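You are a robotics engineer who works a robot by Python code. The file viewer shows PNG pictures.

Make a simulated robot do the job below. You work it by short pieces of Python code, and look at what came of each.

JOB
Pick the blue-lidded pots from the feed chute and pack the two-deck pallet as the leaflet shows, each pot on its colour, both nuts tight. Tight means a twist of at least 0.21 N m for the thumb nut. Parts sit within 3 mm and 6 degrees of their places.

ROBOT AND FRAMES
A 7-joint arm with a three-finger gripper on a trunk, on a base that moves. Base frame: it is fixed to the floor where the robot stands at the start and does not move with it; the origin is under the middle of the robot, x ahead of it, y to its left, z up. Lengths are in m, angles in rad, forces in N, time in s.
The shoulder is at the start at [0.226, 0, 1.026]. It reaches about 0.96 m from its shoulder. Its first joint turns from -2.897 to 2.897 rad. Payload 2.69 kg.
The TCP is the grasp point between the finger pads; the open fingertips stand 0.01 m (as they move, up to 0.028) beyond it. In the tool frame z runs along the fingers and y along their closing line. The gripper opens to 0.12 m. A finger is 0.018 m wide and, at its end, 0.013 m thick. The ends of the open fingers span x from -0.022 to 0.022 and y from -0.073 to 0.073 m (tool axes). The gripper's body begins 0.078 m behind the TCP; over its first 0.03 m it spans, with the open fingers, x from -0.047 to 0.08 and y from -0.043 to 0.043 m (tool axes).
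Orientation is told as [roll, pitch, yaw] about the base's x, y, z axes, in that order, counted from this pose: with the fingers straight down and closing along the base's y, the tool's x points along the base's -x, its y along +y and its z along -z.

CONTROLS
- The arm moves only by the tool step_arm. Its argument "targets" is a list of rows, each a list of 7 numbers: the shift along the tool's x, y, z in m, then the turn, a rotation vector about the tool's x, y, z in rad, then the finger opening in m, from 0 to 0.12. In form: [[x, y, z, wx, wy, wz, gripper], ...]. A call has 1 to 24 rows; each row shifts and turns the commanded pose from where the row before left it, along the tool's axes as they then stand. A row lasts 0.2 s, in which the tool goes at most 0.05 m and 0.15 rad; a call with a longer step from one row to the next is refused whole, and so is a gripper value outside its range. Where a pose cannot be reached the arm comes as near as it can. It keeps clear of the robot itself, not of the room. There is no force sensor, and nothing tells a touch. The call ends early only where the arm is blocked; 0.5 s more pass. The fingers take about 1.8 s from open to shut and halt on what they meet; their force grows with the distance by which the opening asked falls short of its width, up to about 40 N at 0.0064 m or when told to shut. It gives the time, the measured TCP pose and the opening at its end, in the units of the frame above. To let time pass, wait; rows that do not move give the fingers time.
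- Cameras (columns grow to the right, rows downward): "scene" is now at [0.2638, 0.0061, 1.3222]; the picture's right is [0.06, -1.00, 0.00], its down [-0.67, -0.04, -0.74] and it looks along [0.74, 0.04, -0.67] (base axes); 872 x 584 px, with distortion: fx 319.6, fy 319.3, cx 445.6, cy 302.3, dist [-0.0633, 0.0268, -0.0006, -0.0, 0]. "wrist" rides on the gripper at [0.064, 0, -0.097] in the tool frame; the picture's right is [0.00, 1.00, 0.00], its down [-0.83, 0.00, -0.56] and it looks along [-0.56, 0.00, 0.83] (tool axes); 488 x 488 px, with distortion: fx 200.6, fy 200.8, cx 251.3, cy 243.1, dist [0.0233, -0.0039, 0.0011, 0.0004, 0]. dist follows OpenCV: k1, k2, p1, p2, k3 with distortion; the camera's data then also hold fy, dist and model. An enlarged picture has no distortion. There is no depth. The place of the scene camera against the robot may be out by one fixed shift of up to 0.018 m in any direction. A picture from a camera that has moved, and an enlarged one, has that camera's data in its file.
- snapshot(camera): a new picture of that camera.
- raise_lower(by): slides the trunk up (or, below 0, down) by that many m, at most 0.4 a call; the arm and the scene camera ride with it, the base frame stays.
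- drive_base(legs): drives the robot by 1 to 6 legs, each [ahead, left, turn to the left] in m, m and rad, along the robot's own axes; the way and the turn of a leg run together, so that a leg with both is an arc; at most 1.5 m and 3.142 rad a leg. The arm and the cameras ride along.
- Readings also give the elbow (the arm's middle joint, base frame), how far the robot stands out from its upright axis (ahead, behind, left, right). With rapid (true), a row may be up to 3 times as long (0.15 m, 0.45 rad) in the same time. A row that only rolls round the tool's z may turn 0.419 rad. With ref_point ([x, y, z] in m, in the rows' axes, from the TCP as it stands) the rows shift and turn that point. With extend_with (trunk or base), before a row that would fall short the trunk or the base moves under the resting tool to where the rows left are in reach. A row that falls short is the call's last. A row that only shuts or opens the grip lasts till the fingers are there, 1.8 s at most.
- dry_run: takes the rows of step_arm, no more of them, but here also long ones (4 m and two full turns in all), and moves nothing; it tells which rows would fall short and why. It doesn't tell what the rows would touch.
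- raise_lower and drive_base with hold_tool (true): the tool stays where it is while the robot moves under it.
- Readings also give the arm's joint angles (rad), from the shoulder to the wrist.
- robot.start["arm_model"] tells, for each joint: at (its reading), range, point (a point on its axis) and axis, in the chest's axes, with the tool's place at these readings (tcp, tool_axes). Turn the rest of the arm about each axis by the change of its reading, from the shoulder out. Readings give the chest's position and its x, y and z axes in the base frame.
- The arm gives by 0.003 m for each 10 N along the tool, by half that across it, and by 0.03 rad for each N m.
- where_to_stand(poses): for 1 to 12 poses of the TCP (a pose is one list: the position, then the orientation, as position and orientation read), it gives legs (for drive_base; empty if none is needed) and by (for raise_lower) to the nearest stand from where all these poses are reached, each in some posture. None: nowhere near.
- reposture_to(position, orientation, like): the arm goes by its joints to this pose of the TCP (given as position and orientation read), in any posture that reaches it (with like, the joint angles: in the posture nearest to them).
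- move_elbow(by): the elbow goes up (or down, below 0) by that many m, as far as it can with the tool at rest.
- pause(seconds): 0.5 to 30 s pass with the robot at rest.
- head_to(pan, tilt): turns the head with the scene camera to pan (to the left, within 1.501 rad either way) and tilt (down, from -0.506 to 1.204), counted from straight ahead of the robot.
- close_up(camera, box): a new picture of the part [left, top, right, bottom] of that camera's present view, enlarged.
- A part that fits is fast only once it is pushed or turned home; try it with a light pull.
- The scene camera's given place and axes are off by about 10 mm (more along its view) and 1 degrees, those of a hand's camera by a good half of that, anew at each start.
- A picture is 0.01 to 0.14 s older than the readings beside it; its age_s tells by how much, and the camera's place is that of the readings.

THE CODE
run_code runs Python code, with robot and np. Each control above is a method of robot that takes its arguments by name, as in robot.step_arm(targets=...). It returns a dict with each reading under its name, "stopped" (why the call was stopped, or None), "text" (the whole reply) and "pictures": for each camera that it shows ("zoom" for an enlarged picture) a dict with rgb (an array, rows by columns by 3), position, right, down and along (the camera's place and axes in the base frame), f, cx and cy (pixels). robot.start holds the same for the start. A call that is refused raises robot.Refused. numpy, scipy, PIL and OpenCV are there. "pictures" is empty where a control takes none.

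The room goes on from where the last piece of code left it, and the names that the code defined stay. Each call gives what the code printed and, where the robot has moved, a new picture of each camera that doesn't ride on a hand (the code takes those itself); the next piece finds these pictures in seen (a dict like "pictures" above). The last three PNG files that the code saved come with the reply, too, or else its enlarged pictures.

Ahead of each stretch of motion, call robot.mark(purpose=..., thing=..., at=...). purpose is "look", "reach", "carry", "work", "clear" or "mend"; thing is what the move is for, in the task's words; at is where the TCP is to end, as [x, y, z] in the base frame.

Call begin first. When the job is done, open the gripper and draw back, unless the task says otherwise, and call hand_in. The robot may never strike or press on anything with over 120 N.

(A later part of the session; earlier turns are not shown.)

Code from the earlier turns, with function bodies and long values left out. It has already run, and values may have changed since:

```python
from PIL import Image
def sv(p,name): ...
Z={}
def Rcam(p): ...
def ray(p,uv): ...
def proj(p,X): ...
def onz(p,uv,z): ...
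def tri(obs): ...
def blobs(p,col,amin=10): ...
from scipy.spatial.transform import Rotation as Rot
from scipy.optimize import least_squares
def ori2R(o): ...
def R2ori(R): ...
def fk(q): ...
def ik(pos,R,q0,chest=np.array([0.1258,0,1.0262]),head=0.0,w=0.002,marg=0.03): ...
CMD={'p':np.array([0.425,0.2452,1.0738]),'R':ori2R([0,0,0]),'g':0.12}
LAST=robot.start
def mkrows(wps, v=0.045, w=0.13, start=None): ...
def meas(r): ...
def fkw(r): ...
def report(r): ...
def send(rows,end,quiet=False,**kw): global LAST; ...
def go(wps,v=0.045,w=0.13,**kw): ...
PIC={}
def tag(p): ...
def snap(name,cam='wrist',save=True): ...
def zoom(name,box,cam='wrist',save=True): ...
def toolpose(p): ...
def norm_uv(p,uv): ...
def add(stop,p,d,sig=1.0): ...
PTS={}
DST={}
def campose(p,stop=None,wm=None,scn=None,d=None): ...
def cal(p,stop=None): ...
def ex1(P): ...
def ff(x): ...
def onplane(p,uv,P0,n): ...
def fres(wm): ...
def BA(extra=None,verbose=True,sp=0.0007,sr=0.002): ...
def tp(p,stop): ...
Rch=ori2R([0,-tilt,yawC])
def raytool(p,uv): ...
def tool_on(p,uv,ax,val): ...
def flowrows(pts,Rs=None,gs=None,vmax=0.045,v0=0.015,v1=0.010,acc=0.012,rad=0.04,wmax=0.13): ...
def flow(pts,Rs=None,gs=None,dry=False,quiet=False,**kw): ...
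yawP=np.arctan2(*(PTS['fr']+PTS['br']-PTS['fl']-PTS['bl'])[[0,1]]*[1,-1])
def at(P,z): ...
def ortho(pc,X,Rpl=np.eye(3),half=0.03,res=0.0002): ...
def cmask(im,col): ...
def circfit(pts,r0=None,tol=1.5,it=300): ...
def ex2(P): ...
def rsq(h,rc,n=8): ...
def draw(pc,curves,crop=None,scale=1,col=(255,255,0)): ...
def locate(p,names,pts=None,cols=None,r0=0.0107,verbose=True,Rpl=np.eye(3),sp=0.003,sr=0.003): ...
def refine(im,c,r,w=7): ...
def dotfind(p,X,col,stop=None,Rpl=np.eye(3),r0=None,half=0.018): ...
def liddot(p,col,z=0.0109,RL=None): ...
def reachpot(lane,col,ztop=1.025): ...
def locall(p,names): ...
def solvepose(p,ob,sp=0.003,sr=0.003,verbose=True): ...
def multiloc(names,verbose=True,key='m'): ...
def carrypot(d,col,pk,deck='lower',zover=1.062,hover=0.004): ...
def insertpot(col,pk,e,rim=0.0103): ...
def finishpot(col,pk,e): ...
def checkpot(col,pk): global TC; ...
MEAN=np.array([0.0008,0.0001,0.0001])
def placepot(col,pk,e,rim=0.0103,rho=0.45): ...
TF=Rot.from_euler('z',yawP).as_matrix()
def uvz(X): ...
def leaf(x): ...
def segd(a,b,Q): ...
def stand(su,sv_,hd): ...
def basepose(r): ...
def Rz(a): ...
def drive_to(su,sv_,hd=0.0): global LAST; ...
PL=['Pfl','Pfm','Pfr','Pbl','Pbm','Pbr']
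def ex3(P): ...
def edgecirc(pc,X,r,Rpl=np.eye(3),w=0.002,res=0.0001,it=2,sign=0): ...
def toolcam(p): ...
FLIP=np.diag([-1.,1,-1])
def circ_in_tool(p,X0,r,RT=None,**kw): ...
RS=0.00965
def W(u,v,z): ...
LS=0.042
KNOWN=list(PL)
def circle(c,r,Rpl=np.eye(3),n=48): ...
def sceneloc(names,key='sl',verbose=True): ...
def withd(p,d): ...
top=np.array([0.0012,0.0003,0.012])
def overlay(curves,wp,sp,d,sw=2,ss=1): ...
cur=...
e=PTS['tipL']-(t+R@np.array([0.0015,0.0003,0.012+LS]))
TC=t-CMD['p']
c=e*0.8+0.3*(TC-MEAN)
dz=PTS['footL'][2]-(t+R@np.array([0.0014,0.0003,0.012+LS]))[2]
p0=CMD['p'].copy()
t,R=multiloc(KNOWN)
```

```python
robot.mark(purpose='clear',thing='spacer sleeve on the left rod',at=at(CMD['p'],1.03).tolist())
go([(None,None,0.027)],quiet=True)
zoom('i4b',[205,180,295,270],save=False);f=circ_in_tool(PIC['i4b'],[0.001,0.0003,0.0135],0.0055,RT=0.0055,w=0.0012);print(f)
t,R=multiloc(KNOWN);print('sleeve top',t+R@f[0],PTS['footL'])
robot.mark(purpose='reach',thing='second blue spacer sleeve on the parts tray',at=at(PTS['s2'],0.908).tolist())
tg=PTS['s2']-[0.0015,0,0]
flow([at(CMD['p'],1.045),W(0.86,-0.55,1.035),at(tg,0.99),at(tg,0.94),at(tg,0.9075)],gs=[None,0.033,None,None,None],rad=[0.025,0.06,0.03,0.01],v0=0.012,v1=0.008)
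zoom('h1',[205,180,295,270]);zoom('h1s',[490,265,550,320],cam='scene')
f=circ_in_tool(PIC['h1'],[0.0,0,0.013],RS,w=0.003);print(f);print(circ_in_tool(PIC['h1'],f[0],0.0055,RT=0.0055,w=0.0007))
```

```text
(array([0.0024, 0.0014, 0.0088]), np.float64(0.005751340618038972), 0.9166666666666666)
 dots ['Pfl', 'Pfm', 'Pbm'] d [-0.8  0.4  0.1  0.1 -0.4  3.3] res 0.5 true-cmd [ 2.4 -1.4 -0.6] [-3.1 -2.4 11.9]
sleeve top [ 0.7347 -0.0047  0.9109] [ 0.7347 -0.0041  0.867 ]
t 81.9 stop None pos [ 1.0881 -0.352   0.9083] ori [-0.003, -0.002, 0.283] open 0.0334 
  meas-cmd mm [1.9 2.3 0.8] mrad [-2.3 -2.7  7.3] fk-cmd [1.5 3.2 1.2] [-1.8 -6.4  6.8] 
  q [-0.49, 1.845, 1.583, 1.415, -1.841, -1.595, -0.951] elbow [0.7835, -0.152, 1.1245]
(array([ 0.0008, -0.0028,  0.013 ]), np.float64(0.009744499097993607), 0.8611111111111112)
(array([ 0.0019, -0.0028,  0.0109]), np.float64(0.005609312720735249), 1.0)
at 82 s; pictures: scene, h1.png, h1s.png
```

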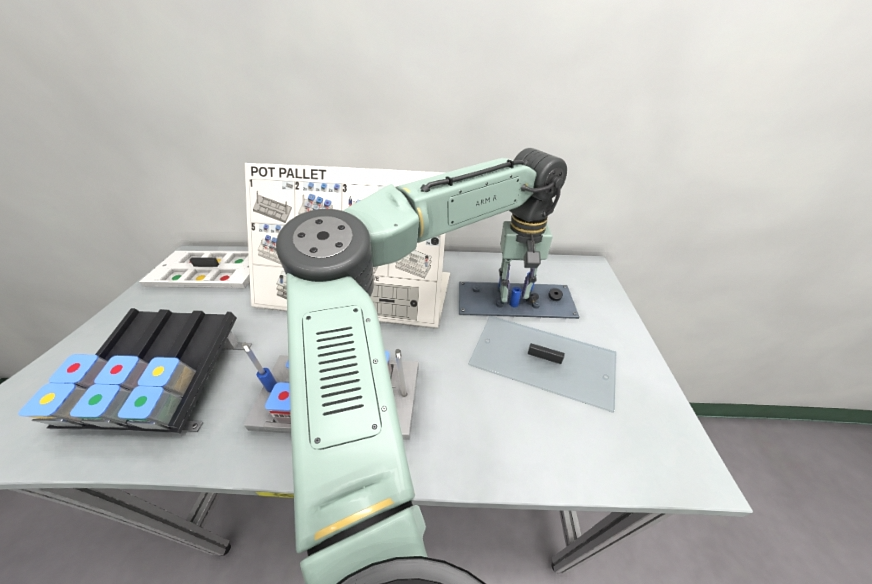

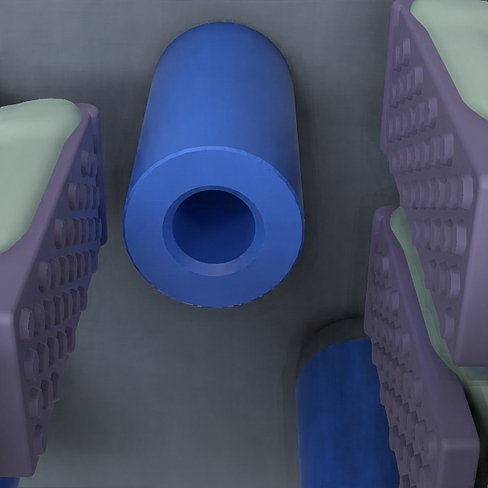

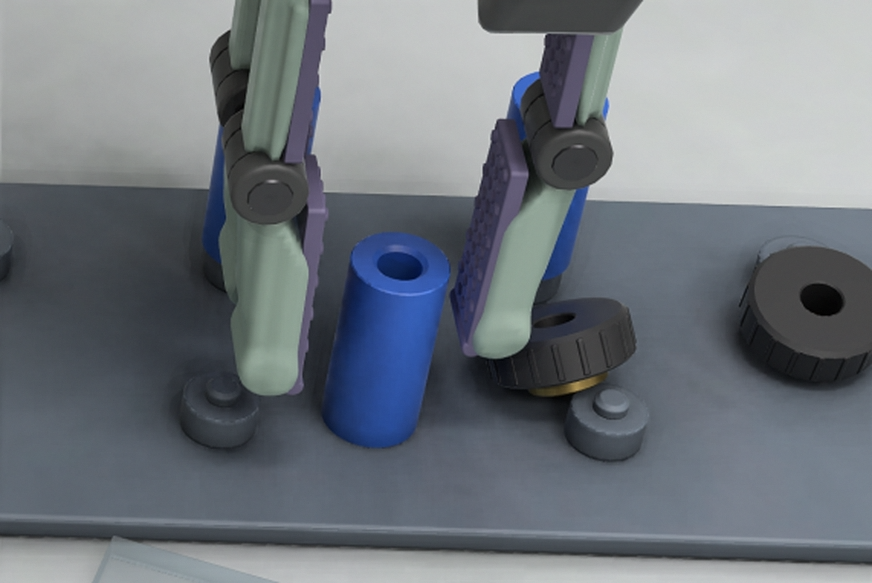

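```python
LS=0.0435
go([(CMD['p']+CMD['R']@np.array([0.001,-0.003,0.0]),None,0.027),(None,None,0.0145)],quiet=True);print(LAST['opening'])
zoom('h2',[205,180,295,270],save=False);f=circ_in_tool(PIC['h2'],[0.001,0,0.012],0.0055,RT=0.0055,w=0.0015);print(f)
Rq=ori2R([0,0,yawP-np.pi/2])
sl=f[0]+[0,0,LS]
MEAN=np.array([0.0013,0.0002,0.0008])
tg=PTS['tipR']+[0,0,0.006]-Rq@sl-MEAN
robot.mark(purpose='carry',thing='spacer sleeve onto the right rod',at=at(tg,0.922).tolist())
pts=[at(CMD['p'],1.0),W(0.86,-0.57,1.05),at(tg,1.056),tg]
Rmid=ori2R([0,0,yawP-0.55])
kw=dict(rad=[0.05,0.06,0.012],v0=0.008,v1=0.005,acc=0.009,wmax=0.145)
tr=flow(pts,[None,Rmid,Rq,None],dry=True,**kw)
```

```text
0.0196
(array([0.0014, 0.0003, 0.0107]), np.float64(0.005566967083807668), 1.0)
17 every row is in reach
at 83 s; pictures: scene, 308_zoom.png
```

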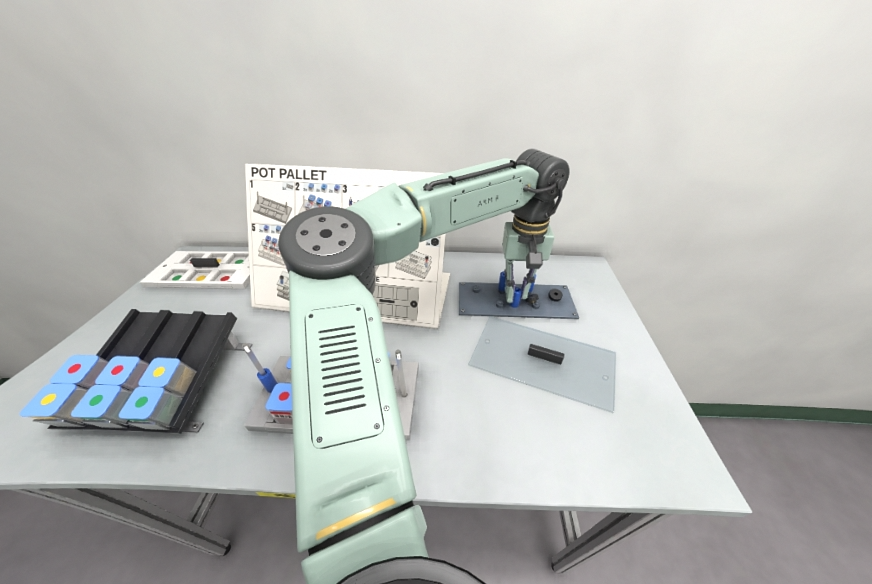

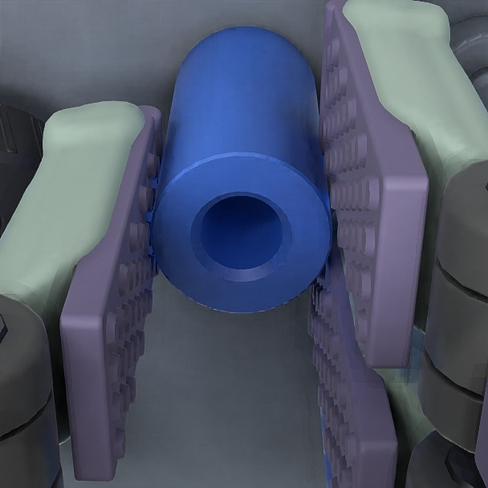

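```python
flow(pts,[None,Rmid,Rq,None],**kw)
def sleevecheck(tip,z0=0.011,L=None):
    zoom('i1b',[205,180,295,270],save=False);f=circ_in_tool(PIC['i1b'],[0.0012,0.0003,z0],0.0055,RT=0.0055,w=0.001)
    t,R=multiloc(KNOWN);print('sleeve top in tool',f[0]*1e3,'tip in tool',R.T@(PTS[tip]-t)*1e3)
    return t,R,f[0]
t,R,top=sleevecheck('tipR')
zoom('i1',[205,150,295,240],save=False);sceneloc(KNOWN)
uv=proj(cal(PIC['sl'],'now'),PTS['tipR'])[0];zoom('i1s',[uv[0]-40,uv[1]-45,uv[0]+40,uv[1]+25],cam='scene',save=False)
cur=[circle(t+R@top,RS,R),circle(t+R@(top+[0,0,LS]),RS,R),circle(PTS['tipR']-[0,0,0.012],0.004),circle(PTS['tipR']-[0,0,0.04],0.004),circle(PTS['footR'],0.005)]
overlay(cur,PIC['i1'],PIC['i1s'],PIC['m']['d'],sw=1.5);sv(PIC['m'],'m.png')
```

```text
t 86.5 stop None pos [ 0.7981 -0.2229  1.0395] ori [0.001, -0.006, -1.291] open 0.0196 
  meas-cmd mm [ 3.  -1.8  0.1] mrad [-5.5 -2.6  4.1] fk-cmd [ 3.9 -3.1  0.4] [-4.5 -3.6  3.2] 
  q [-1.361, 1.878, 0.986, 2.135, -2.166, -1.852, 0.595] elbow [0.5178, -0.028, 1.1555]
 dots ['Pfr', 'Pbm', 'Pbr'] d [ 0.6  0.  -0.1  0.3 -0.1  2.2] res 0.4 true-cmd [ 4.3 -2.4 -0.2] [-3.5 -4.   6.7]
sleeve top in tool [ 1.3451  0.24   10.8106] tip in tool [ 5.0119 -2.0762 59.2195]
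 scene dots ['Pfl', 'Pfm', 'Pfr', 'Pbl', 'Pbm', 'Pbr'] [-1.1 -2.2  0.7 -0.1  0.3  1.8] 1.1
at 87 s; pictures: scene, o1.png, o2.png, m.png
```

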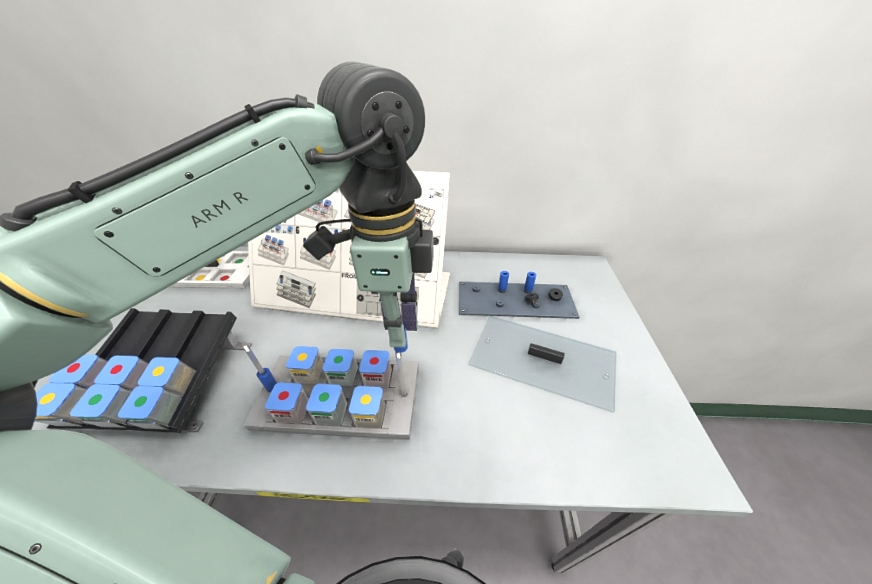

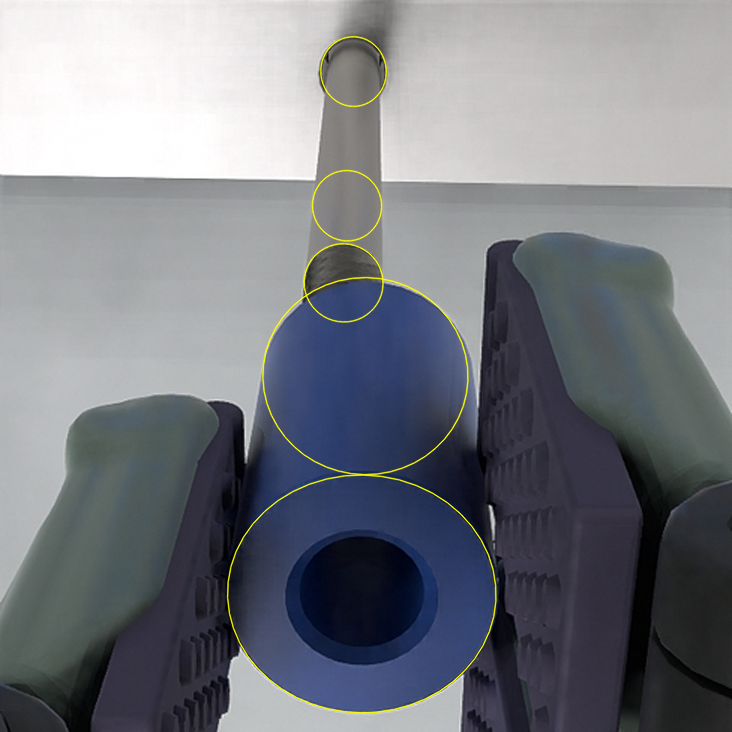

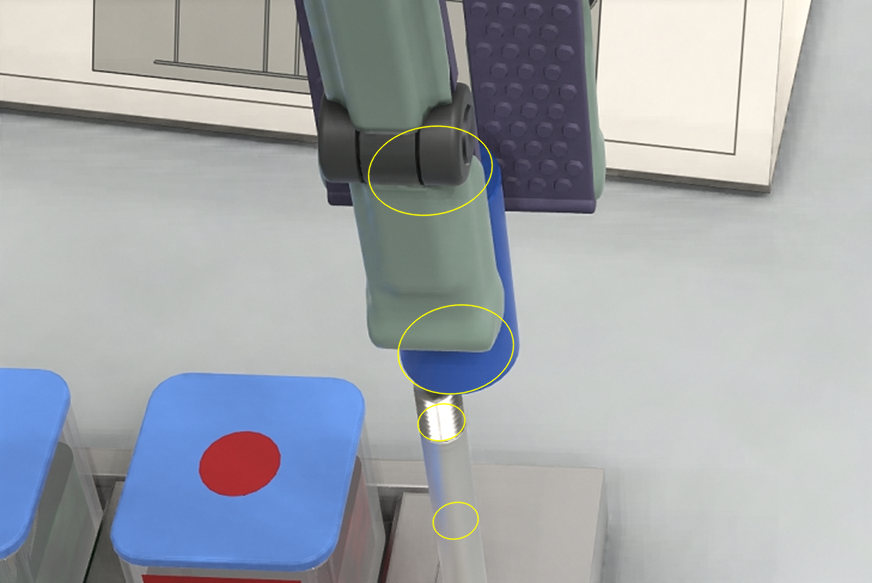

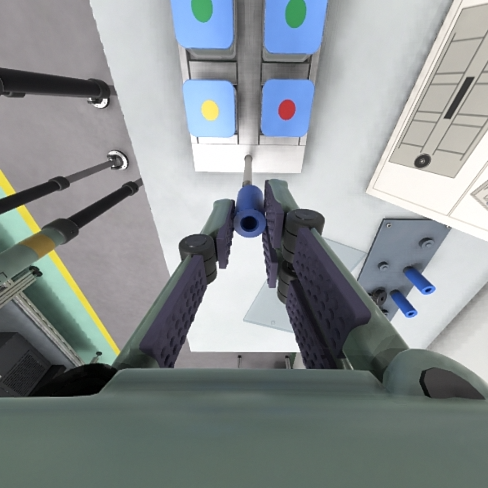

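```python
e=PTS['tipR']-(t+R@(top+[-0.0003,0,LS]));print(e)
go([(CMD['p']+[e[0]*0.9,e[1]*0.9,-0.002],None,None,0.003)])
t,R,top=sleevecheck('tipR')
```

```text
[-0.0033  0.0031 -0.0049]
t 87.4 stop None pos [ 0.7951 -0.2204  1.0386] ori [0.003, -0.006, -1.291] open 0.0196 
  meas-cmd mm [ 3.  -2.1  1.2] mrad [-4.9 -4.5  4.1] fk-cmd [ 2.9 -2.2  1.2] [-4.8 -4.   3.3] 
  q [-1.382, 1.878, 0.986, 2.143, -2.168, -1.847, 0.609] elbow [0.5114, -0.0266, 1.1517]
 dots ['Pfm', 'Pfr', 'Pbm', 'Pbr'] d [ 0.2  0.7  0.1  0.5 -0.8  3. ] res 0.6 true-cmd [ 3.4 -1.5  0.4] [-3.5 -4.8  8.3]
sleeve top in tool [ 1.3441  0.2395 10.8122] tip in tool [ 0.3307  0.5719 57.8206]
at 87 s; pictures: scene, 331_zoom.png, 332_zoom.png, 333_zoom.png
```

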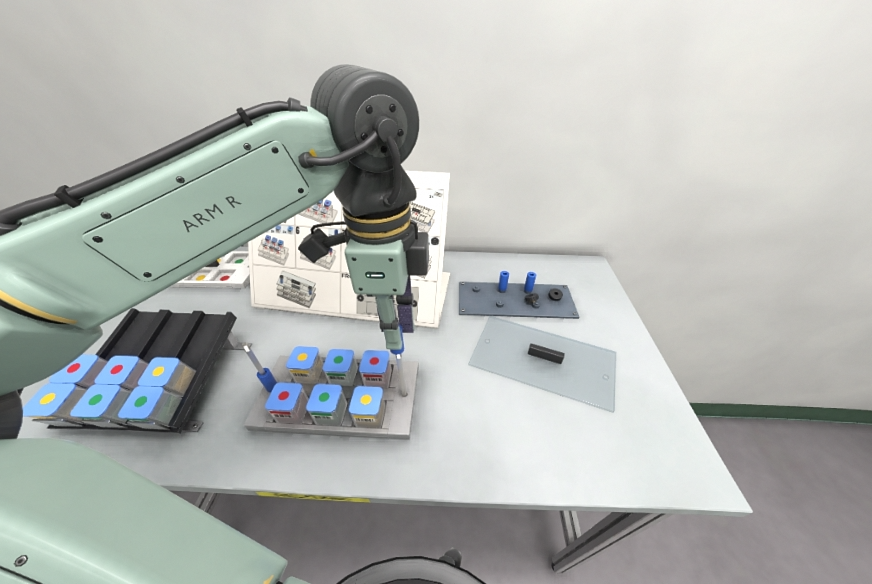

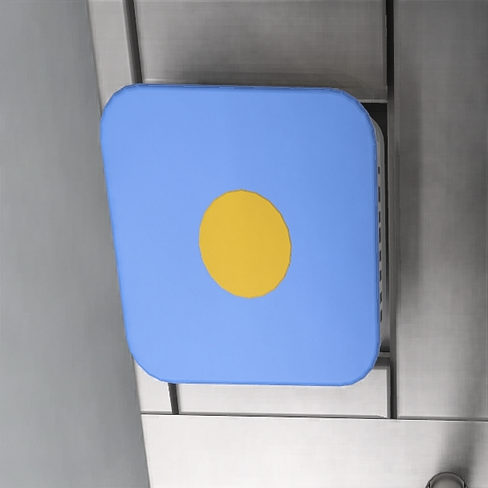

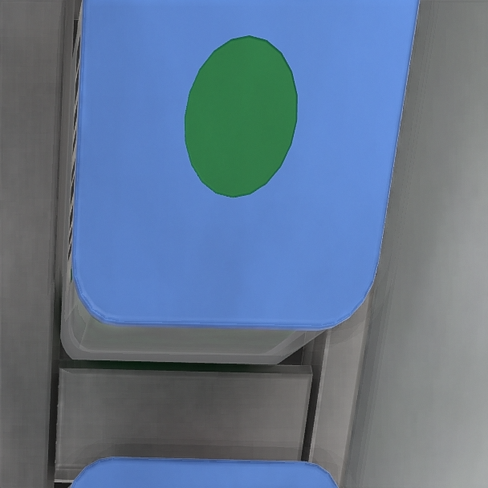

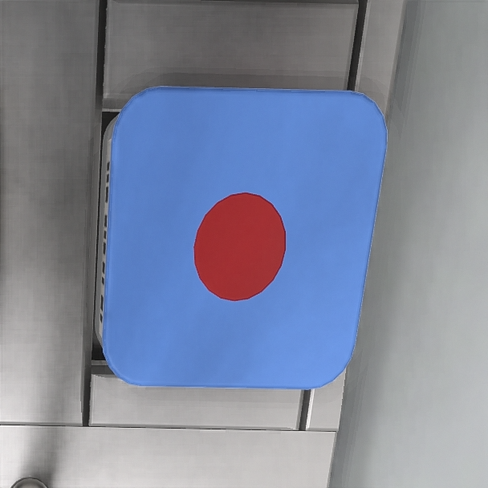

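```python
e=PTS['tipR']-(t+R@(top+[-0.0003,0,LS]));print(e);p0=CMD['p'].copy();c=e*0.7
go([(p0+[c[0],c[1],-0.003],None,None,0.003),(p0+[c[0],c[1],-0.011],None,None,0.004),(p0+[c[0],c[1],-0.025],None,None,0.007)])
t,R,top2=sleevecheck('tipR')
assert np.linalg.norm(top2-top)<0.0015 and (t-CMD['p'])[2]<0.004
e=PTS['footR']-(t+R@(top+[0,0,LS]));print(e)
flow([CMD['p']+[e[0]*0.5,e[1]*0.5,e[2]+0.0005]],vmax=0.018,v0=0.008,v1=0.003,acc=0.005)
t,R,top2=sleevecheck('footR');sv(PIC['m'],'m.png');zoom('i3s',[365,350,445,420],cam='scene')
```

```text
[ 0.0005 -0.0006 -0.0035]
t 89.1 stop None pos [ 0.7939 -0.22    1.0122] ori [0.003, -0.006, -1.291] open 0.0196 
  meas-cmd mm [ 1.4 -1.3 -0.2] mrad [-4.9 -4.5  4.1] fk-cmd [ 2.6 -0.8  1.9] [-3.9 -5.3  6.5] 
  q [-1.388, 1.84, 1.025, 2.19, -2.122, -1.82, 0.597] elbow [0.5094, -0.0238, 1.1401]
 dots ['Pfr', 'Pbr'] d [0.5 0.2 0.7 0.  0.  2.4] res 0.4 true-cmd [ 2.7 -0.8  1.1] [-4.2 -5.2  8.8]
sleeve top in tool [ 1.6988  0.2261 10.4128] tip in tool [-0.1831  0.8805 33.5471]
[ 0.001  -0.0011 -0.0922]
t 90.9 stop None pos [ 0.7947 -0.2201  0.9222] ori [0.005, -0.002, -1.292] open 0.0196 
  meas-cmd mm [ 1.7 -0.8  1.5] mrad [-0.6 -5.4  3.1] fk-cmd [ 1.3 -1.7  2.6] [-2.3 -4.   4. ] 
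  q [-1.407, 1.728, 1.215, 2.334, -1.932, -1.707, 0.569] elbow [0.5072, -0.0101, 1.0943]
 dots ['Pfr', 'Pbr'] d [ 0.7 -0.1  0.7 -0.   0.1  2.7] res 0.4 true-cmd [ 2.4 -1.2  2.3] [-1.6 -4.8  7.9]
sleeve top in tool [ 1.2811  0.3304 10.5312] tip in tool [ 0.8779  0.9169 56.0517]
at 91 s; pictures: scene, m.png, i3s.png
```

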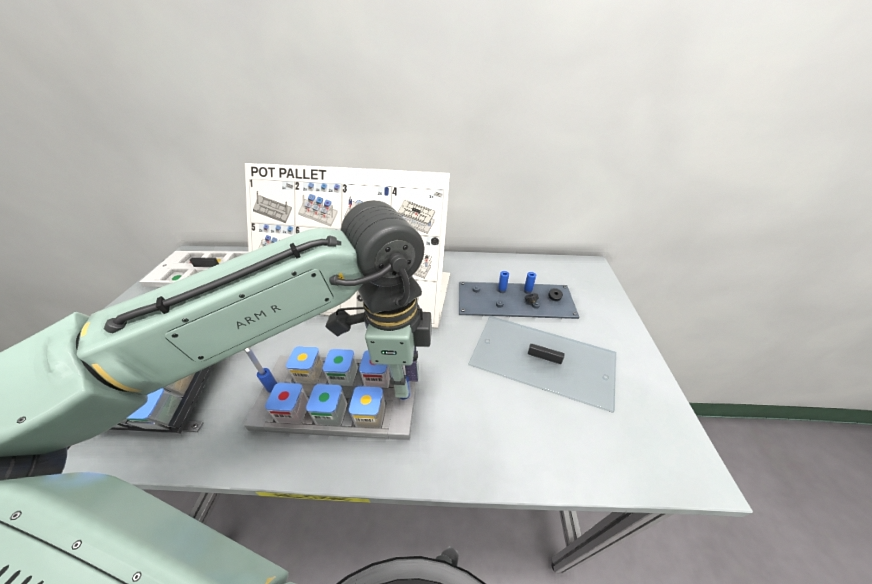

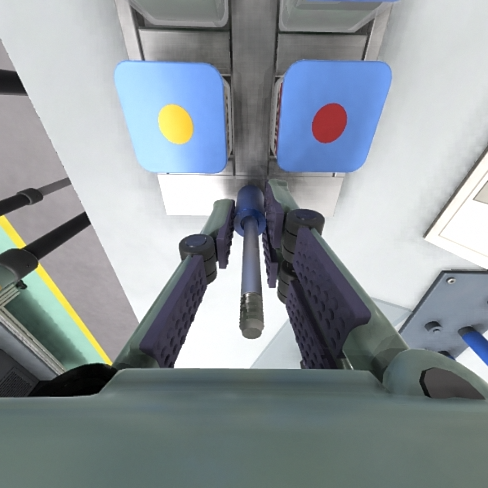

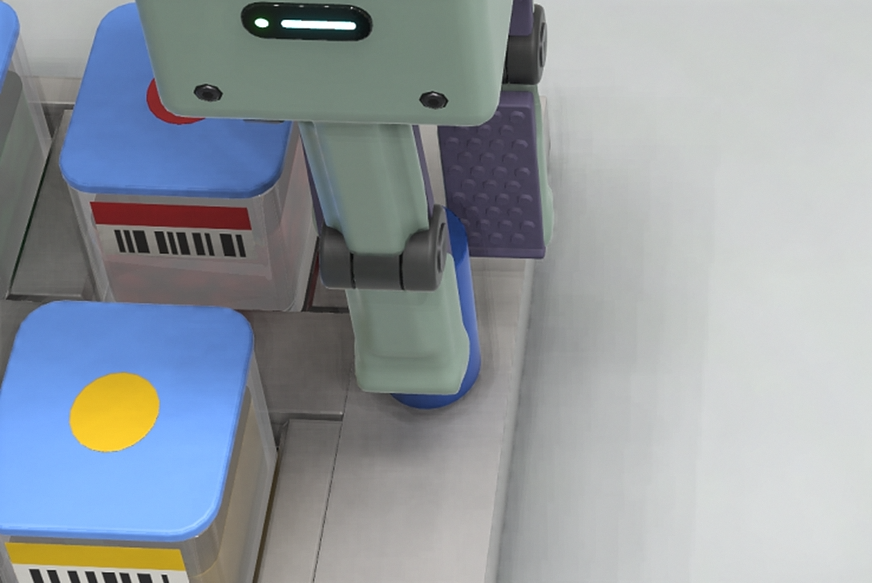

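```python
robot.mark(purpose='clear',thing='spacer sleeve on the right rod',at=at(CMD['p'],1.04).tolist())
go([(None,None,0.028)],quiet=True)
zoom('i4b',[205,180,295,270],save=False);f=circ_in_tool(PIC['i4b'],[0.001,0.0003,0.011],0.0055,RT=0.0055,w=0.0012)
t,R=multiloc(KNOWN);print('sleeve top',t+R@f[0],PTS['footR'])
flow([at(CMD['p'],1.04)],v0=0.012,v1=0.02)
DC=(PTS['dL']+PTS['dR'])/2
robot.mark(purpose='reach',thing='handle of the upper deck',at=at(DC,0.90).tolist())
drive_to(0.425,-0.05)
snap('j1')
```

```text
dots ['Pfr', 'Pbr'] d [ 0.6  0.1  0.1 -0.   0.1  2.2] res 0.4 true-cmd [ 1.2 -1.5  1.6] [-3.1 -2.3  7.8]
sleeve top [ 0.7964 -0.2236  0.9026] [ 0.7963 -0.2195  0.867 ]
t 93.0 stop None pos [ 0.7947 -0.2209  1.0411] ori [0.002, -0.004, -1.291] open 0.027 
  meas-cmd mm [ 1.7 -1.6  1.1] mrad [-3.3 -3.   4.1] fk-cmd [ 2.2 -1.9  1.7] [-4.8 -3.3  3.3] 
  q [-1.377, 1.88, 0.979, 2.136, -2.173, -1.855, 0.606] elbow [0.5153, -0.0278, 1.1523]
clock: 96.8
position: [0.7142, 0.213, 1.0398]
orientation: [0.001, -0.005, -1.284]
opening: 0.027
joint angles: [-1.379, 1.88, 0.981, 2.136, -2.173, -1.855, 0.607]
elbow: [0.4301, 0.4048, 1.1514]
trunk travel left (down, up): [-0.603, 0.01]
robot x, y, heading: [0.2068, 0.0057, 0.269]
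stands out: [0.593, 0.306, 0.397, 0.306]
chest position: [0.3301, 0.0401, 1.0248]
chest axes: [[0.9645, 0.2642, 0.0], [-0.2642, 0.9645, -0.0002], [0.0, 0.0002, 1.0]]
head pan, tilt: [0.056, 0.737]
wanted [0.3263 0.0404 1.0262] 0.27568044088289373 got [0.3301 0.0401 1.0262] 0.2673658785988392
t 96.8 stop None pos [0.7142 0.213  1.0398] ori [0.001, -0.005, -1.284] open 0.027 
  meas-cmd mm [ 0.4 -1.2 -0.2] mrad [-4.5 -2.4  2.6] fk-cmd [ 0.3  0.3 -0.9] [-5.1 -1.5  5. ] 
  q [-1.379, 1.88, 0.981, 2.136, -2.173, -1.855, 0.607] elbow [0.4301, 0.4048, 1.1514]
at 97 s; pictures: scene, j1.png
```

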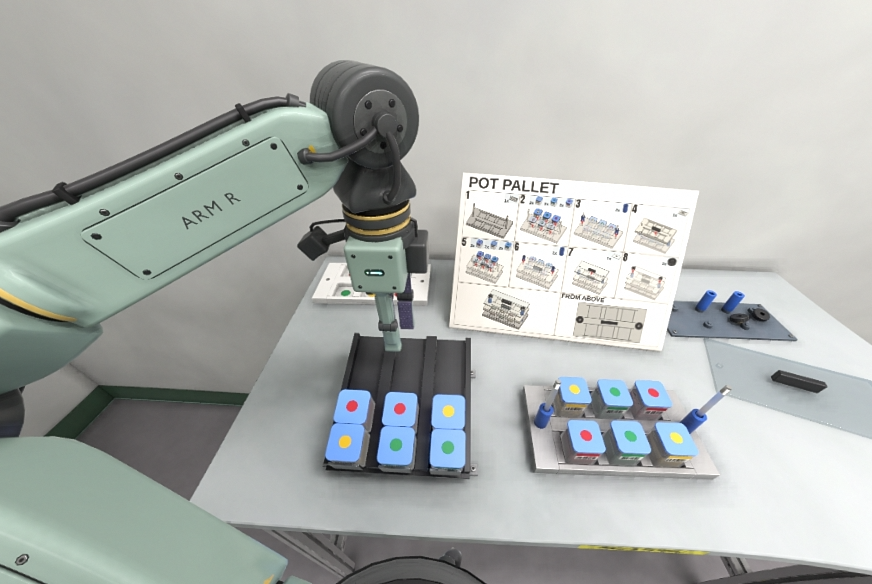

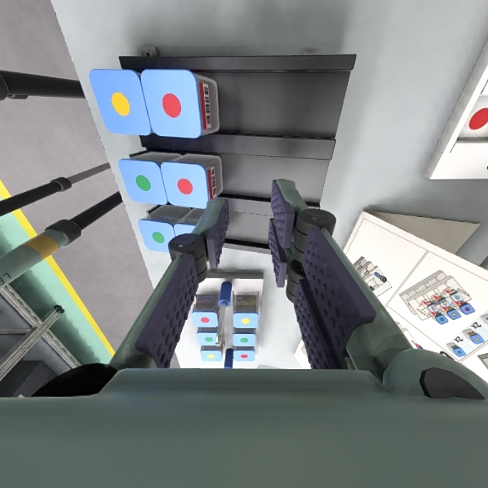

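```python
sceneloc(KNOWN)
zoom('j1s',[515,365,745,485],cam='scene',save=False)
cur=[circle(at(PTS[k],z),RS) for k in ['footL','footR'] for z in [0.867,0.9105]]
Image.fromarray(draw(cal(PIC['j1s'],'now'),cur)).save('o1.png')
zoom('j1c',[315,380,480,485],cam='scene',save=False)
Rcpl=Rch@FLIP
for l,c,c2 in [('L','y','r'),('M','g','r'),('R','g','y')]:
    f=dotfind(PIC['j1c'],PTS[l+'0'],c,'now',Rcpl,0.0079);f2=dotfind(PIC['j1c'],PTS[l+'1'],c2,'now',Rcpl,0.0079)
    print(l,Rcpl.T@(f[0]-PTS[l+'0'])*1e3,Rcpl.T@(f2[0]-PTS[l+'1'])*1e3)
pd=cal(Z['deck'],'S0');pw=cal(Z['wdeck'],'w0')
for n,a,b in [('top front L',(335,227),(287,312)),('top front R',(516,208),(193,317)),('bot front L',(351,277),(281,274)),('bot front R',(526,254),(193,285))]:
    X,e_=tri([(pd,a),(pw,b)]);print(n,(X-DC)@TF*1e3,e_)
for n,a in [('bot front L',(351,277)),('bot front R',(526,254))]: print(n,(onz(pd,a,0.866)-DC)@TF*1e3)
zoom('j1d',[305,250,445,315],cam='scene')
```

```text
scene dots ['Pfl', 'Pfm', 'Pfr', 'Pbl', 'Pbm', 'Pbr'] [-1.8 -1.9  0.6 -0.8  0.8  1.8] 0.7
L [-0.9788 -2.906   0.    ] [-0.8261 -2.5835  0.    ]
M [-0.8291 -2.712  -0.    ] [-0.7442 -1.6999 -0.    ]
R [-0.6579 -2.4464 -0.    ] [-0.6218 -1.1274 -0.    ]
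top front L [-10.1057  29.1704  26.7664] [0.0018252134464766653, 0.0018252134464763765]
top front R [ -2.8933 -33.3135  21.0221] [2.9463333900868616e-05, 2.9463333900882182e-05]
bot front L [-2.0299 32.1713 -0.5819] [0.0006715697624012328, 0.0006715697624014829]
bot front R [  4.7292 -30.1935  -3.5003] [0.00013608657212824682, 0.0001360865721280275]
bot front L [-4.7363 31.2124  0.2764]
bot front R [ -1.4622 -31.5482   0.2764]
at 97 s; pictures: o1.png, j1d.png
```

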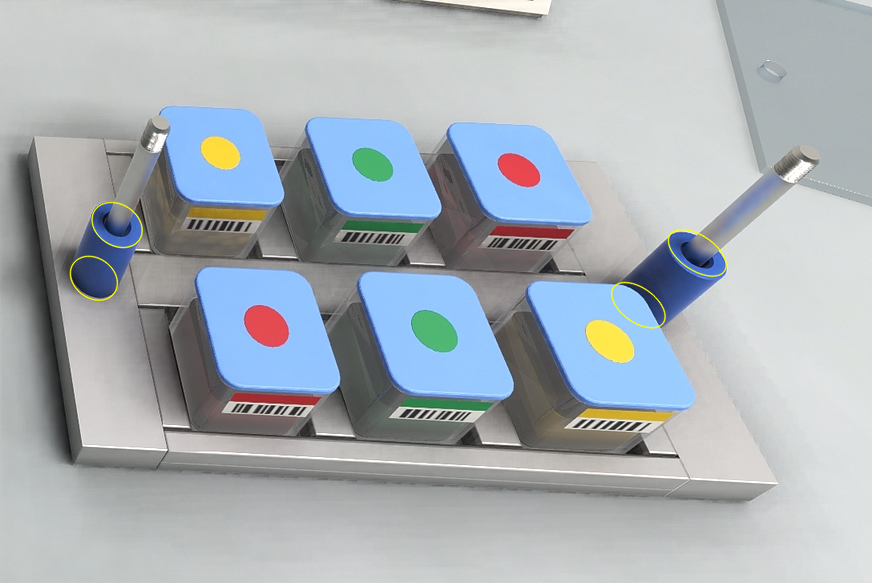

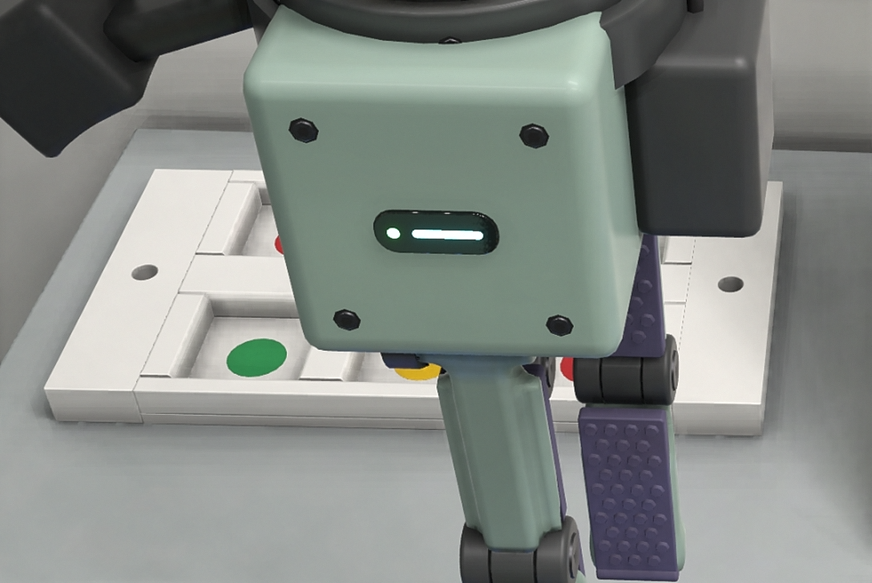

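```python
pc=cal(PIC['j1d'],'now');a=onz(pc,(144.5,272),0.866);b=onz(pc,(730.5,284),0.866);print(a,b,np.linalg.norm(a-b),PTS['dL'],PTS['dR'])
DCn=(a+b)/2;yawD=np.arctan2(*(b-a)[[0,1]]*[1,-1]);print(np.degrees(yawD),DCn-DC)
Rd=ori2R([0,0,yawD-np.pi/2-0.004])
robot.mark(purpose='reach',thing='handle of the upper deck',at=at(DCn,0.898).tolist())
pts=[at(DCn-TF[:,0]*0.03,1.0),at(DCn,0.935)]
flow(pts,[Rd,None],[0.03,None],dry=True,rad=[0.05]);flow(pts,[Rd,None],[0.03,None],rad=[0.05])
snap('k1');zoom('k1s',[305,250,445,315],cam='scene')
```

```text
[0.9359 0.51   0.866 ] [1.0028 0.2976 0.866 ] 0.2226705594398803 [0.9377 0.5108 0.8657] [1.0037 0.2974 0.8657]
17.473434353024345 [-0.0014 -0.0003  0.0003]
10 every row is in reach
t 99.2 stop None pos [0.9698 0.404  0.9339] ori [0.003, -0.008, -1.264] open 0.0307 
  meas-cmd mm [ 0.5  0.2 -1.1] mrad [-6.7 -5.3  5.8] fk-cmd [ 1.7  0.1 -1.6] [-6.2 -3.2  5.5] 
  q [-0.833, 1.775, 1.478, 1.059, -1.712, -1.747, 1.283] elbow [0.6155, 0.3624, 1.102]
at 99 s; pictures: scene, k1.png, k1s.png
```

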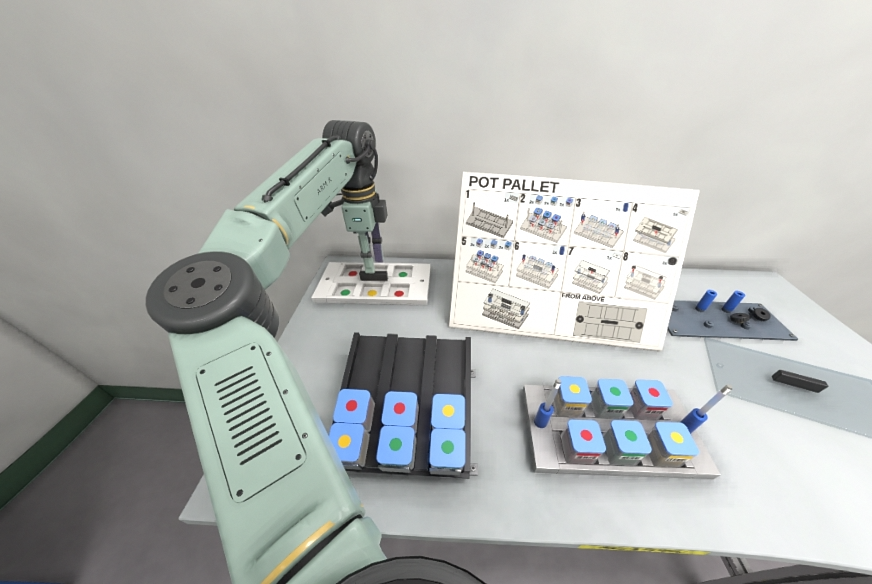

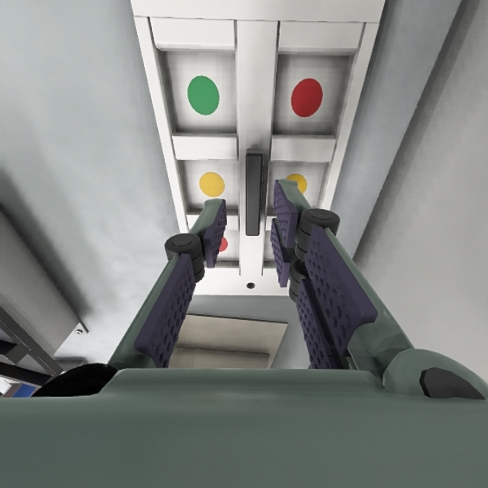

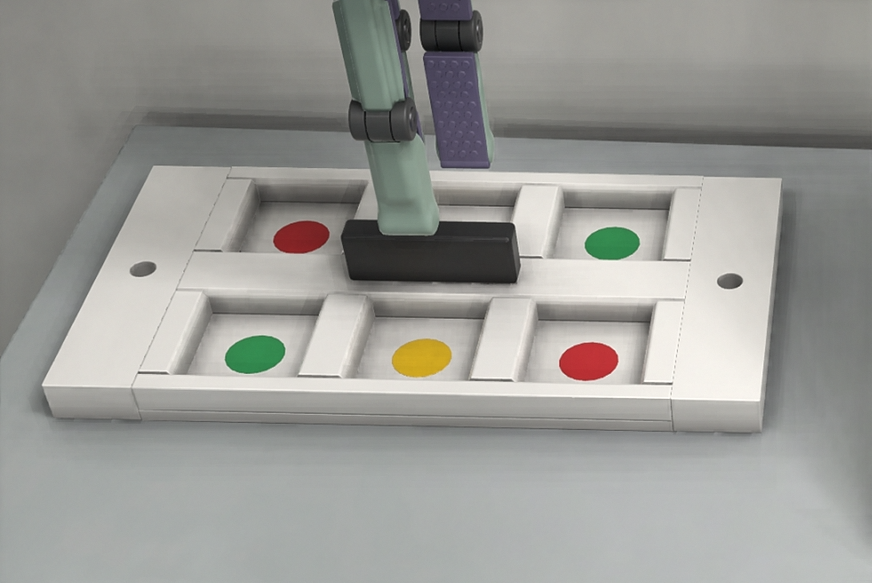

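```python
PC=(PTS['footL']+PTS['footR'])/2;yawP2=np.arctan2(*(PTS['footR']-PTS['footL'])[[0,1]]*[1,-1]);print(np.degrees(yawP2),np.linalg.norm(PTS['footR']-PTS['footL']))
for k in ['fl','fm','fr','bl','bm','br']: print(k,Rz(yawP2).T@(PTS[k]-PC)*1e3)
DM={a+b:np.array([su*0.0359,sv_*0.0619,-0.0106]) for a,su in [('f',-1),('b',1)] for b,sv_ in [('l',1),('m',0),('r',-1)]}
DM['hL']=np.array([0,0.112,0.]);DM['hR']=np.array([0,-0.112,0.])
DCOL={'fl':'g','fm':'y','fr':'r','bl':'r','bm':'y','br':'g'}
def deckfit(t0,R0_,verbose=True,key='dk',hole=True,sr=0.02):
    """deck pose in the tool frame from the wrist camera"""
    full=snap(key,save=False);tc=toolcam(full);t,R=toolpose(full);ob=[]
    for k in list(DCOL)+(['hR'] if hole else []):
        X=t0+R0_@DM[k];uv=proj(tc,X)[0]
        if not(12<uv[0]<476 and 12<uv[1]<368): continue
        x0=np.clip(uv[0]-45,0,398);y0=np.clip(uv[1]-45,0,398);z=zoom(key+k,[x0,y0,x0+90,y0+90],save=False)
        if k[0]=='h':
            f=edgecirc(toolcam(z),X,0.0048,R0_,w=0.003)
            if f is not None and f[2]>0.6: ob.append((k,norm_uv(z,proj(toolcam(z),f[0])[0]),f[2],f[1]))
        else:
            f=dotfind(z,t+R@X,DCOL[k],Rpl=R@R0_,r0=0.0109)
            if f is not None and f[3]>0.55: ob.append((k,norm_uv(z,f[1]),f[3],f[2]))
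    o=tc['position'];Rc=Rcam(tc)
    def f(d):
        tt=t0+d[:3];RR=Rot.from_rotvec(d[3:]).as_matrix()@R0_;res=[d[:3]/0.01,d[3:]/sr]
        for k,xy,cv_,_ in ob:
            c=Rc.T@(tt+RR@DM[k]-o);res.append((c[:2]/c[2]-xy)*c[2]/(0.0001/cv_**2))
        return np.concatenate(res)
    s=least_squares(f,np.zeros(6),x_scale=1e-3);d=s.x;tt=t0+d[:3];RR=Rot.from_rotvec(d[3:]).as_matrix()@R0_
    if verbose: print(' deck',[(o_[0],round(o_[2],2),round(o_[3]*1e3,2)) for o_ in ob],'res',np.abs(s.fun[6:]).max().round(1),'centre mm',(tt*1e3).round(1),'rot mrad',(Rot.from_matrix(RR@RD0.T).as_rotvec()*1e3).round(1))
    return tt,RR
RD0=ori2R([0,0,-np.pi/2]).T
t,R=toolpose(PIC['k1']);tt,RR=deckfit(R.T@(DCn-t),R.T@Rz(yawD),sr=0.005)
print('deck world',t+R@tt,Rot.from_matrix(R@RR).as_rotvec(),yawD)
zoom('k1h',[205,140,305,240],save=False)
im,_=ortho(toolcam(PIC['k1h']),tt+RR@np.array([0,0,0.022]),RR,(0.02,0.04),0.0001);Image.fromarray(im).save('o.png')
```

```text
15.964630486594924 0.2239757921237302
fl [-35.7609  61.9304 -10.6409]
fm [-35.825   -0.0605 -10.5755]
fr [-35.8997 -62.0645 -10.554 ]
bl [ 36.2282  61.7995 -10.5876]
bm [ 36.2963  -0.1775 -10.5774]
br [ 36.2497 -62.3088 -10.6247]
 deck [('fl', 1.0, np.float64(10.67)), ('fm', 1.0, np.float64(10.69)), ('bl', 1.0, np.float64(10.68)), ('hR', 1.0, np.float64(4.84))] res 0.3 centre mm [ 1.2  2.8 70.3] rot mrad [1.  7.  5.5]
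deck world [0.9729 0.4052 0.8633] [-0.0002 -0.0013  0.3021] 0.30496896109136
at 99 s; pictures: o.png
```

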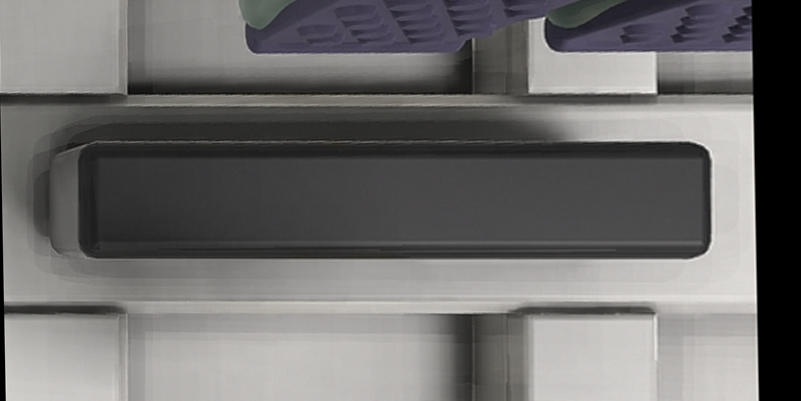

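```python
dR=RR@RD0.T
R1=CMD['R']@dR;p1=CMD['p']+CMD['R']@(tt-dR@np.array([0,0,0.0315]))
flow([at(p1,CMD['p'][2]-0.012),p1],[R1,None],v0=0.008,v1=0.006,acc=0.006,rad=0.006)
tt,RR=deckfit(np.array([0,0,0.0315]),RD0,sr=0.005);sv(PIC['dk'],'dk.png')
```

```text
t 100.4 stop None pos [0.9734 0.4041 0.8963] ori [0.001, 0.001, -1.275] open 0.0307 
  meas-cmd mm [ 1.7 -1.5  0.1] mrad [-5.1 -3.7  0.3] fk-cmd [ 1.3 -0.7 -1.4] [-6.  -3.4  1.3] 
  q [-0.843, 1.731, 1.517, 1.094, -1.689, -1.691, 1.279] elbow [0.6144, 0.3677, 1.0834]
 deck [('fl', 1.0, np.float64(10.8)), ('fm', 0.67, np.float64(10.83)), ('bl', 1.0, np.float64(10.78)), ('hR', 0.94, np.float64(4.91))] res 0.1 centre mm [ 0.7  0.2 32.3] rot mrad [ 0.1  0.1 -3.3]
at 100 s; pictures: scene, dk.png
```

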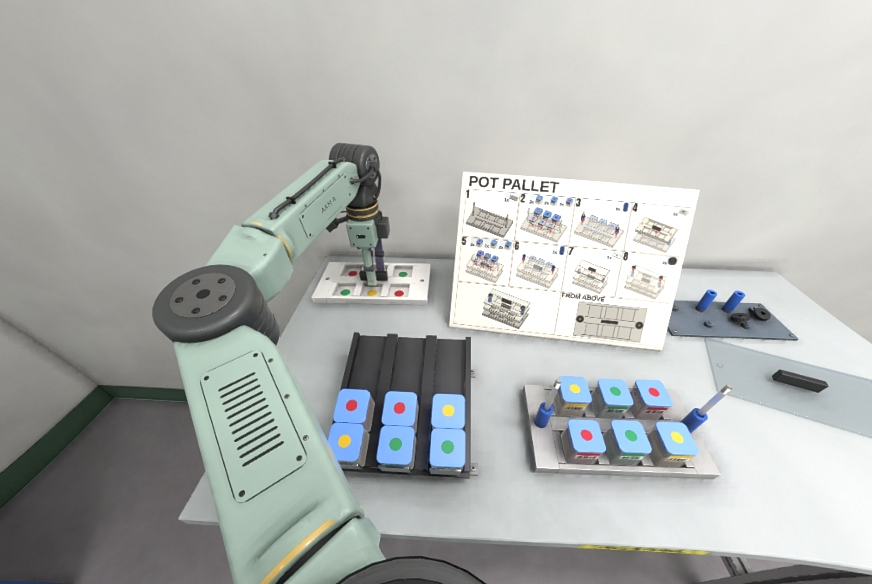

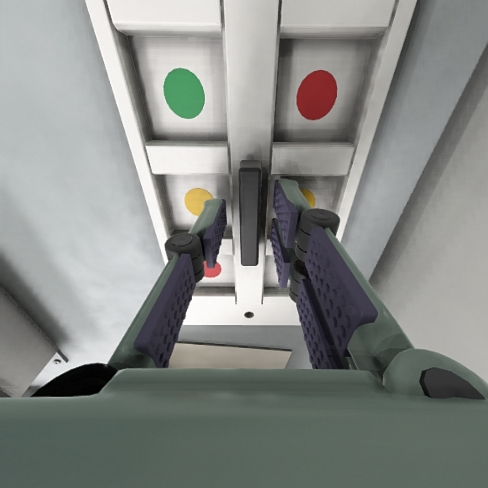

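```python
robot.mark(purpose='carry',thing='upper deck onto the two rods',at=at(PC,0.961).tolist())
go([(None,None,0.002)],quiet=True);print(LAST['opening'])
Rq=ori2R([0,0,yawP2-np.pi/2-0.005])
pts=[at(CMD['p'],0.97),W(0.93,0.125,1.045),W(0.742,0.116,1.052)]
kw=dict(rad=[0.045,0.06],v0=0.006,v1=0.015,acc=0.008,vmax=0.04)
flow(pts,[None,None,Rq],dry=True,**kw);flow(pts,[None,None,Rq],**kw)
tt,RR=deckfit(tt,RR,sr=0.01);sv(PIC['dk'],'dk.png')
```

```text
0.0123
13 every row is in reach
t 104.5 stop None pos [0.6799 0.3118 1.0515] ori [0.003, 0.0, -1.291] open 0.0123 
  meas-cmd mm [-2.5 -1.8 -0.5] mrad [ 0.8 -2.9  6.2] fk-cmd [-1.9 -2.9  0.3] [ 1.1 -1.8  5.6] 
  q [-1.637, 1.929, 1.028, 2.032, -2.152, -1.85, 0.979] elbow [0.3453, 0.3906, 1.1669]
 deck [('fl', 1.0, np.float64(10.87)), ('fm', 1.0, np.float64(10.89)), ('bl', 1.0, np.float64(10.85)), ('hR', 0.97, np.float64(4.94))] res 0.3 centre mm [ 0.5 -0.2 32.3] rot mrad [-0.8 -0.6  0.5]
at 104 s; pictures: scene, dk.png
```

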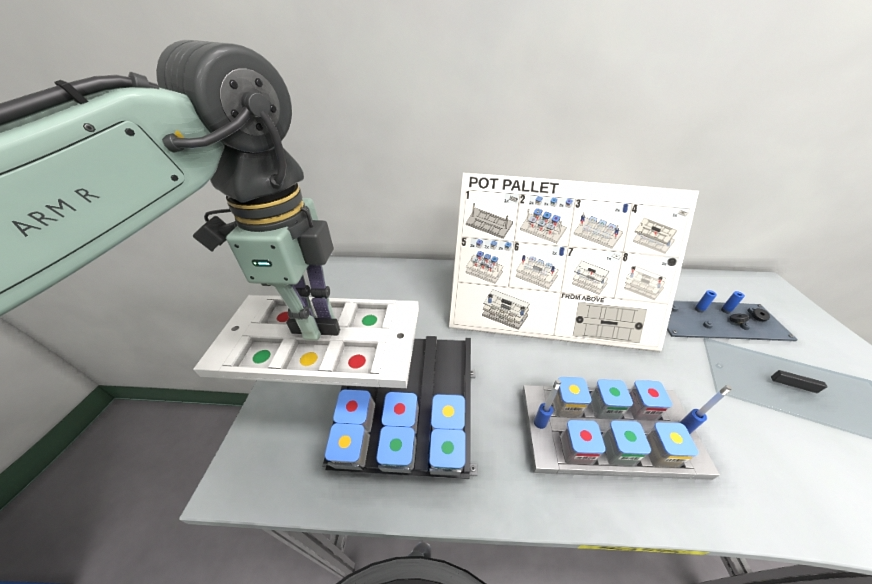

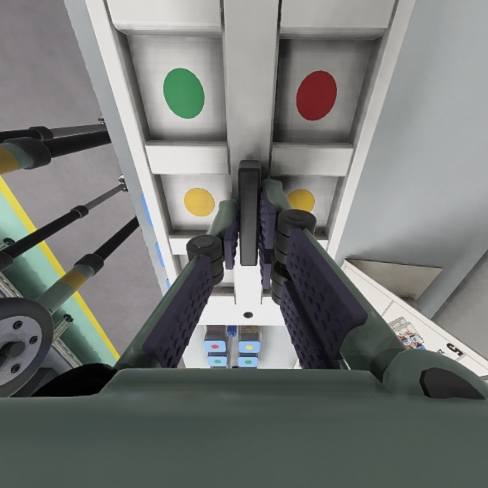

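```python
DT,DR=tt.copy(),RR.copy()
drive_to(0.39,-0.48)
sceneloc(KNOWN)
zoom('l1s',[170,280,450,450],cam='scene');snap('l1')
```

```text
clock: 108.4
position: [0.7587, -0.1105, 1.0522]
orientation: [0.0, -0.001, -1.287]
opening: 0.0123
joint angles: [-1.637, 1.929, 1.03, 2.032, -2.152, -1.85, 0.979]
elbow: [0.43, -0.0384, 1.1705]
trunk travel left (down, up): [-0.603, 0.011]
robot x, y, heading: [0.2906, -0.4204, 0.271]
stands out: [0.586, 0.306, 0.409, 0.306]
chest position: [0.411, -0.3847, 1.0252]
chest axes: [[0.9633, 0.2684, -0.0004], [-0.2684, 0.9633, -0.0005], [0.0002, 0.0006, 1.0]]
head pan, tilt: [0.056, 0.737]
wanted [ 0.4097 -0.3829  1.0262] 0.27568044088289373 got [ 0.411  -0.3847  1.0262] 0.27173372910371796
t 108.4 stop None pos [ 0.7587 -0.1105  1.0522] ori [0.0, -0.001, -1.287] open 0.0123 
  meas-cmd mm [-3.4 -0.8  0.2] mrad [-1.  -0.3  5.8] fk-cmd [-2.2 -1.  -1.3] [ 0.2 -0.2  6.4] 
  q [-1.637, 1.929, 1.03, 2.032, -2.152, -1.85, 0.979] elbow [0.43, -0.0384, 1.1705]
 scene dots ['Pfl', 'Pfm', 'Pfr', 'Pbl'] [-7.8 -4.6  3.3  2.5 -7.3 -5.7] 9.2
at 108 s; pictures: scene, l1s.png, l1.png
```

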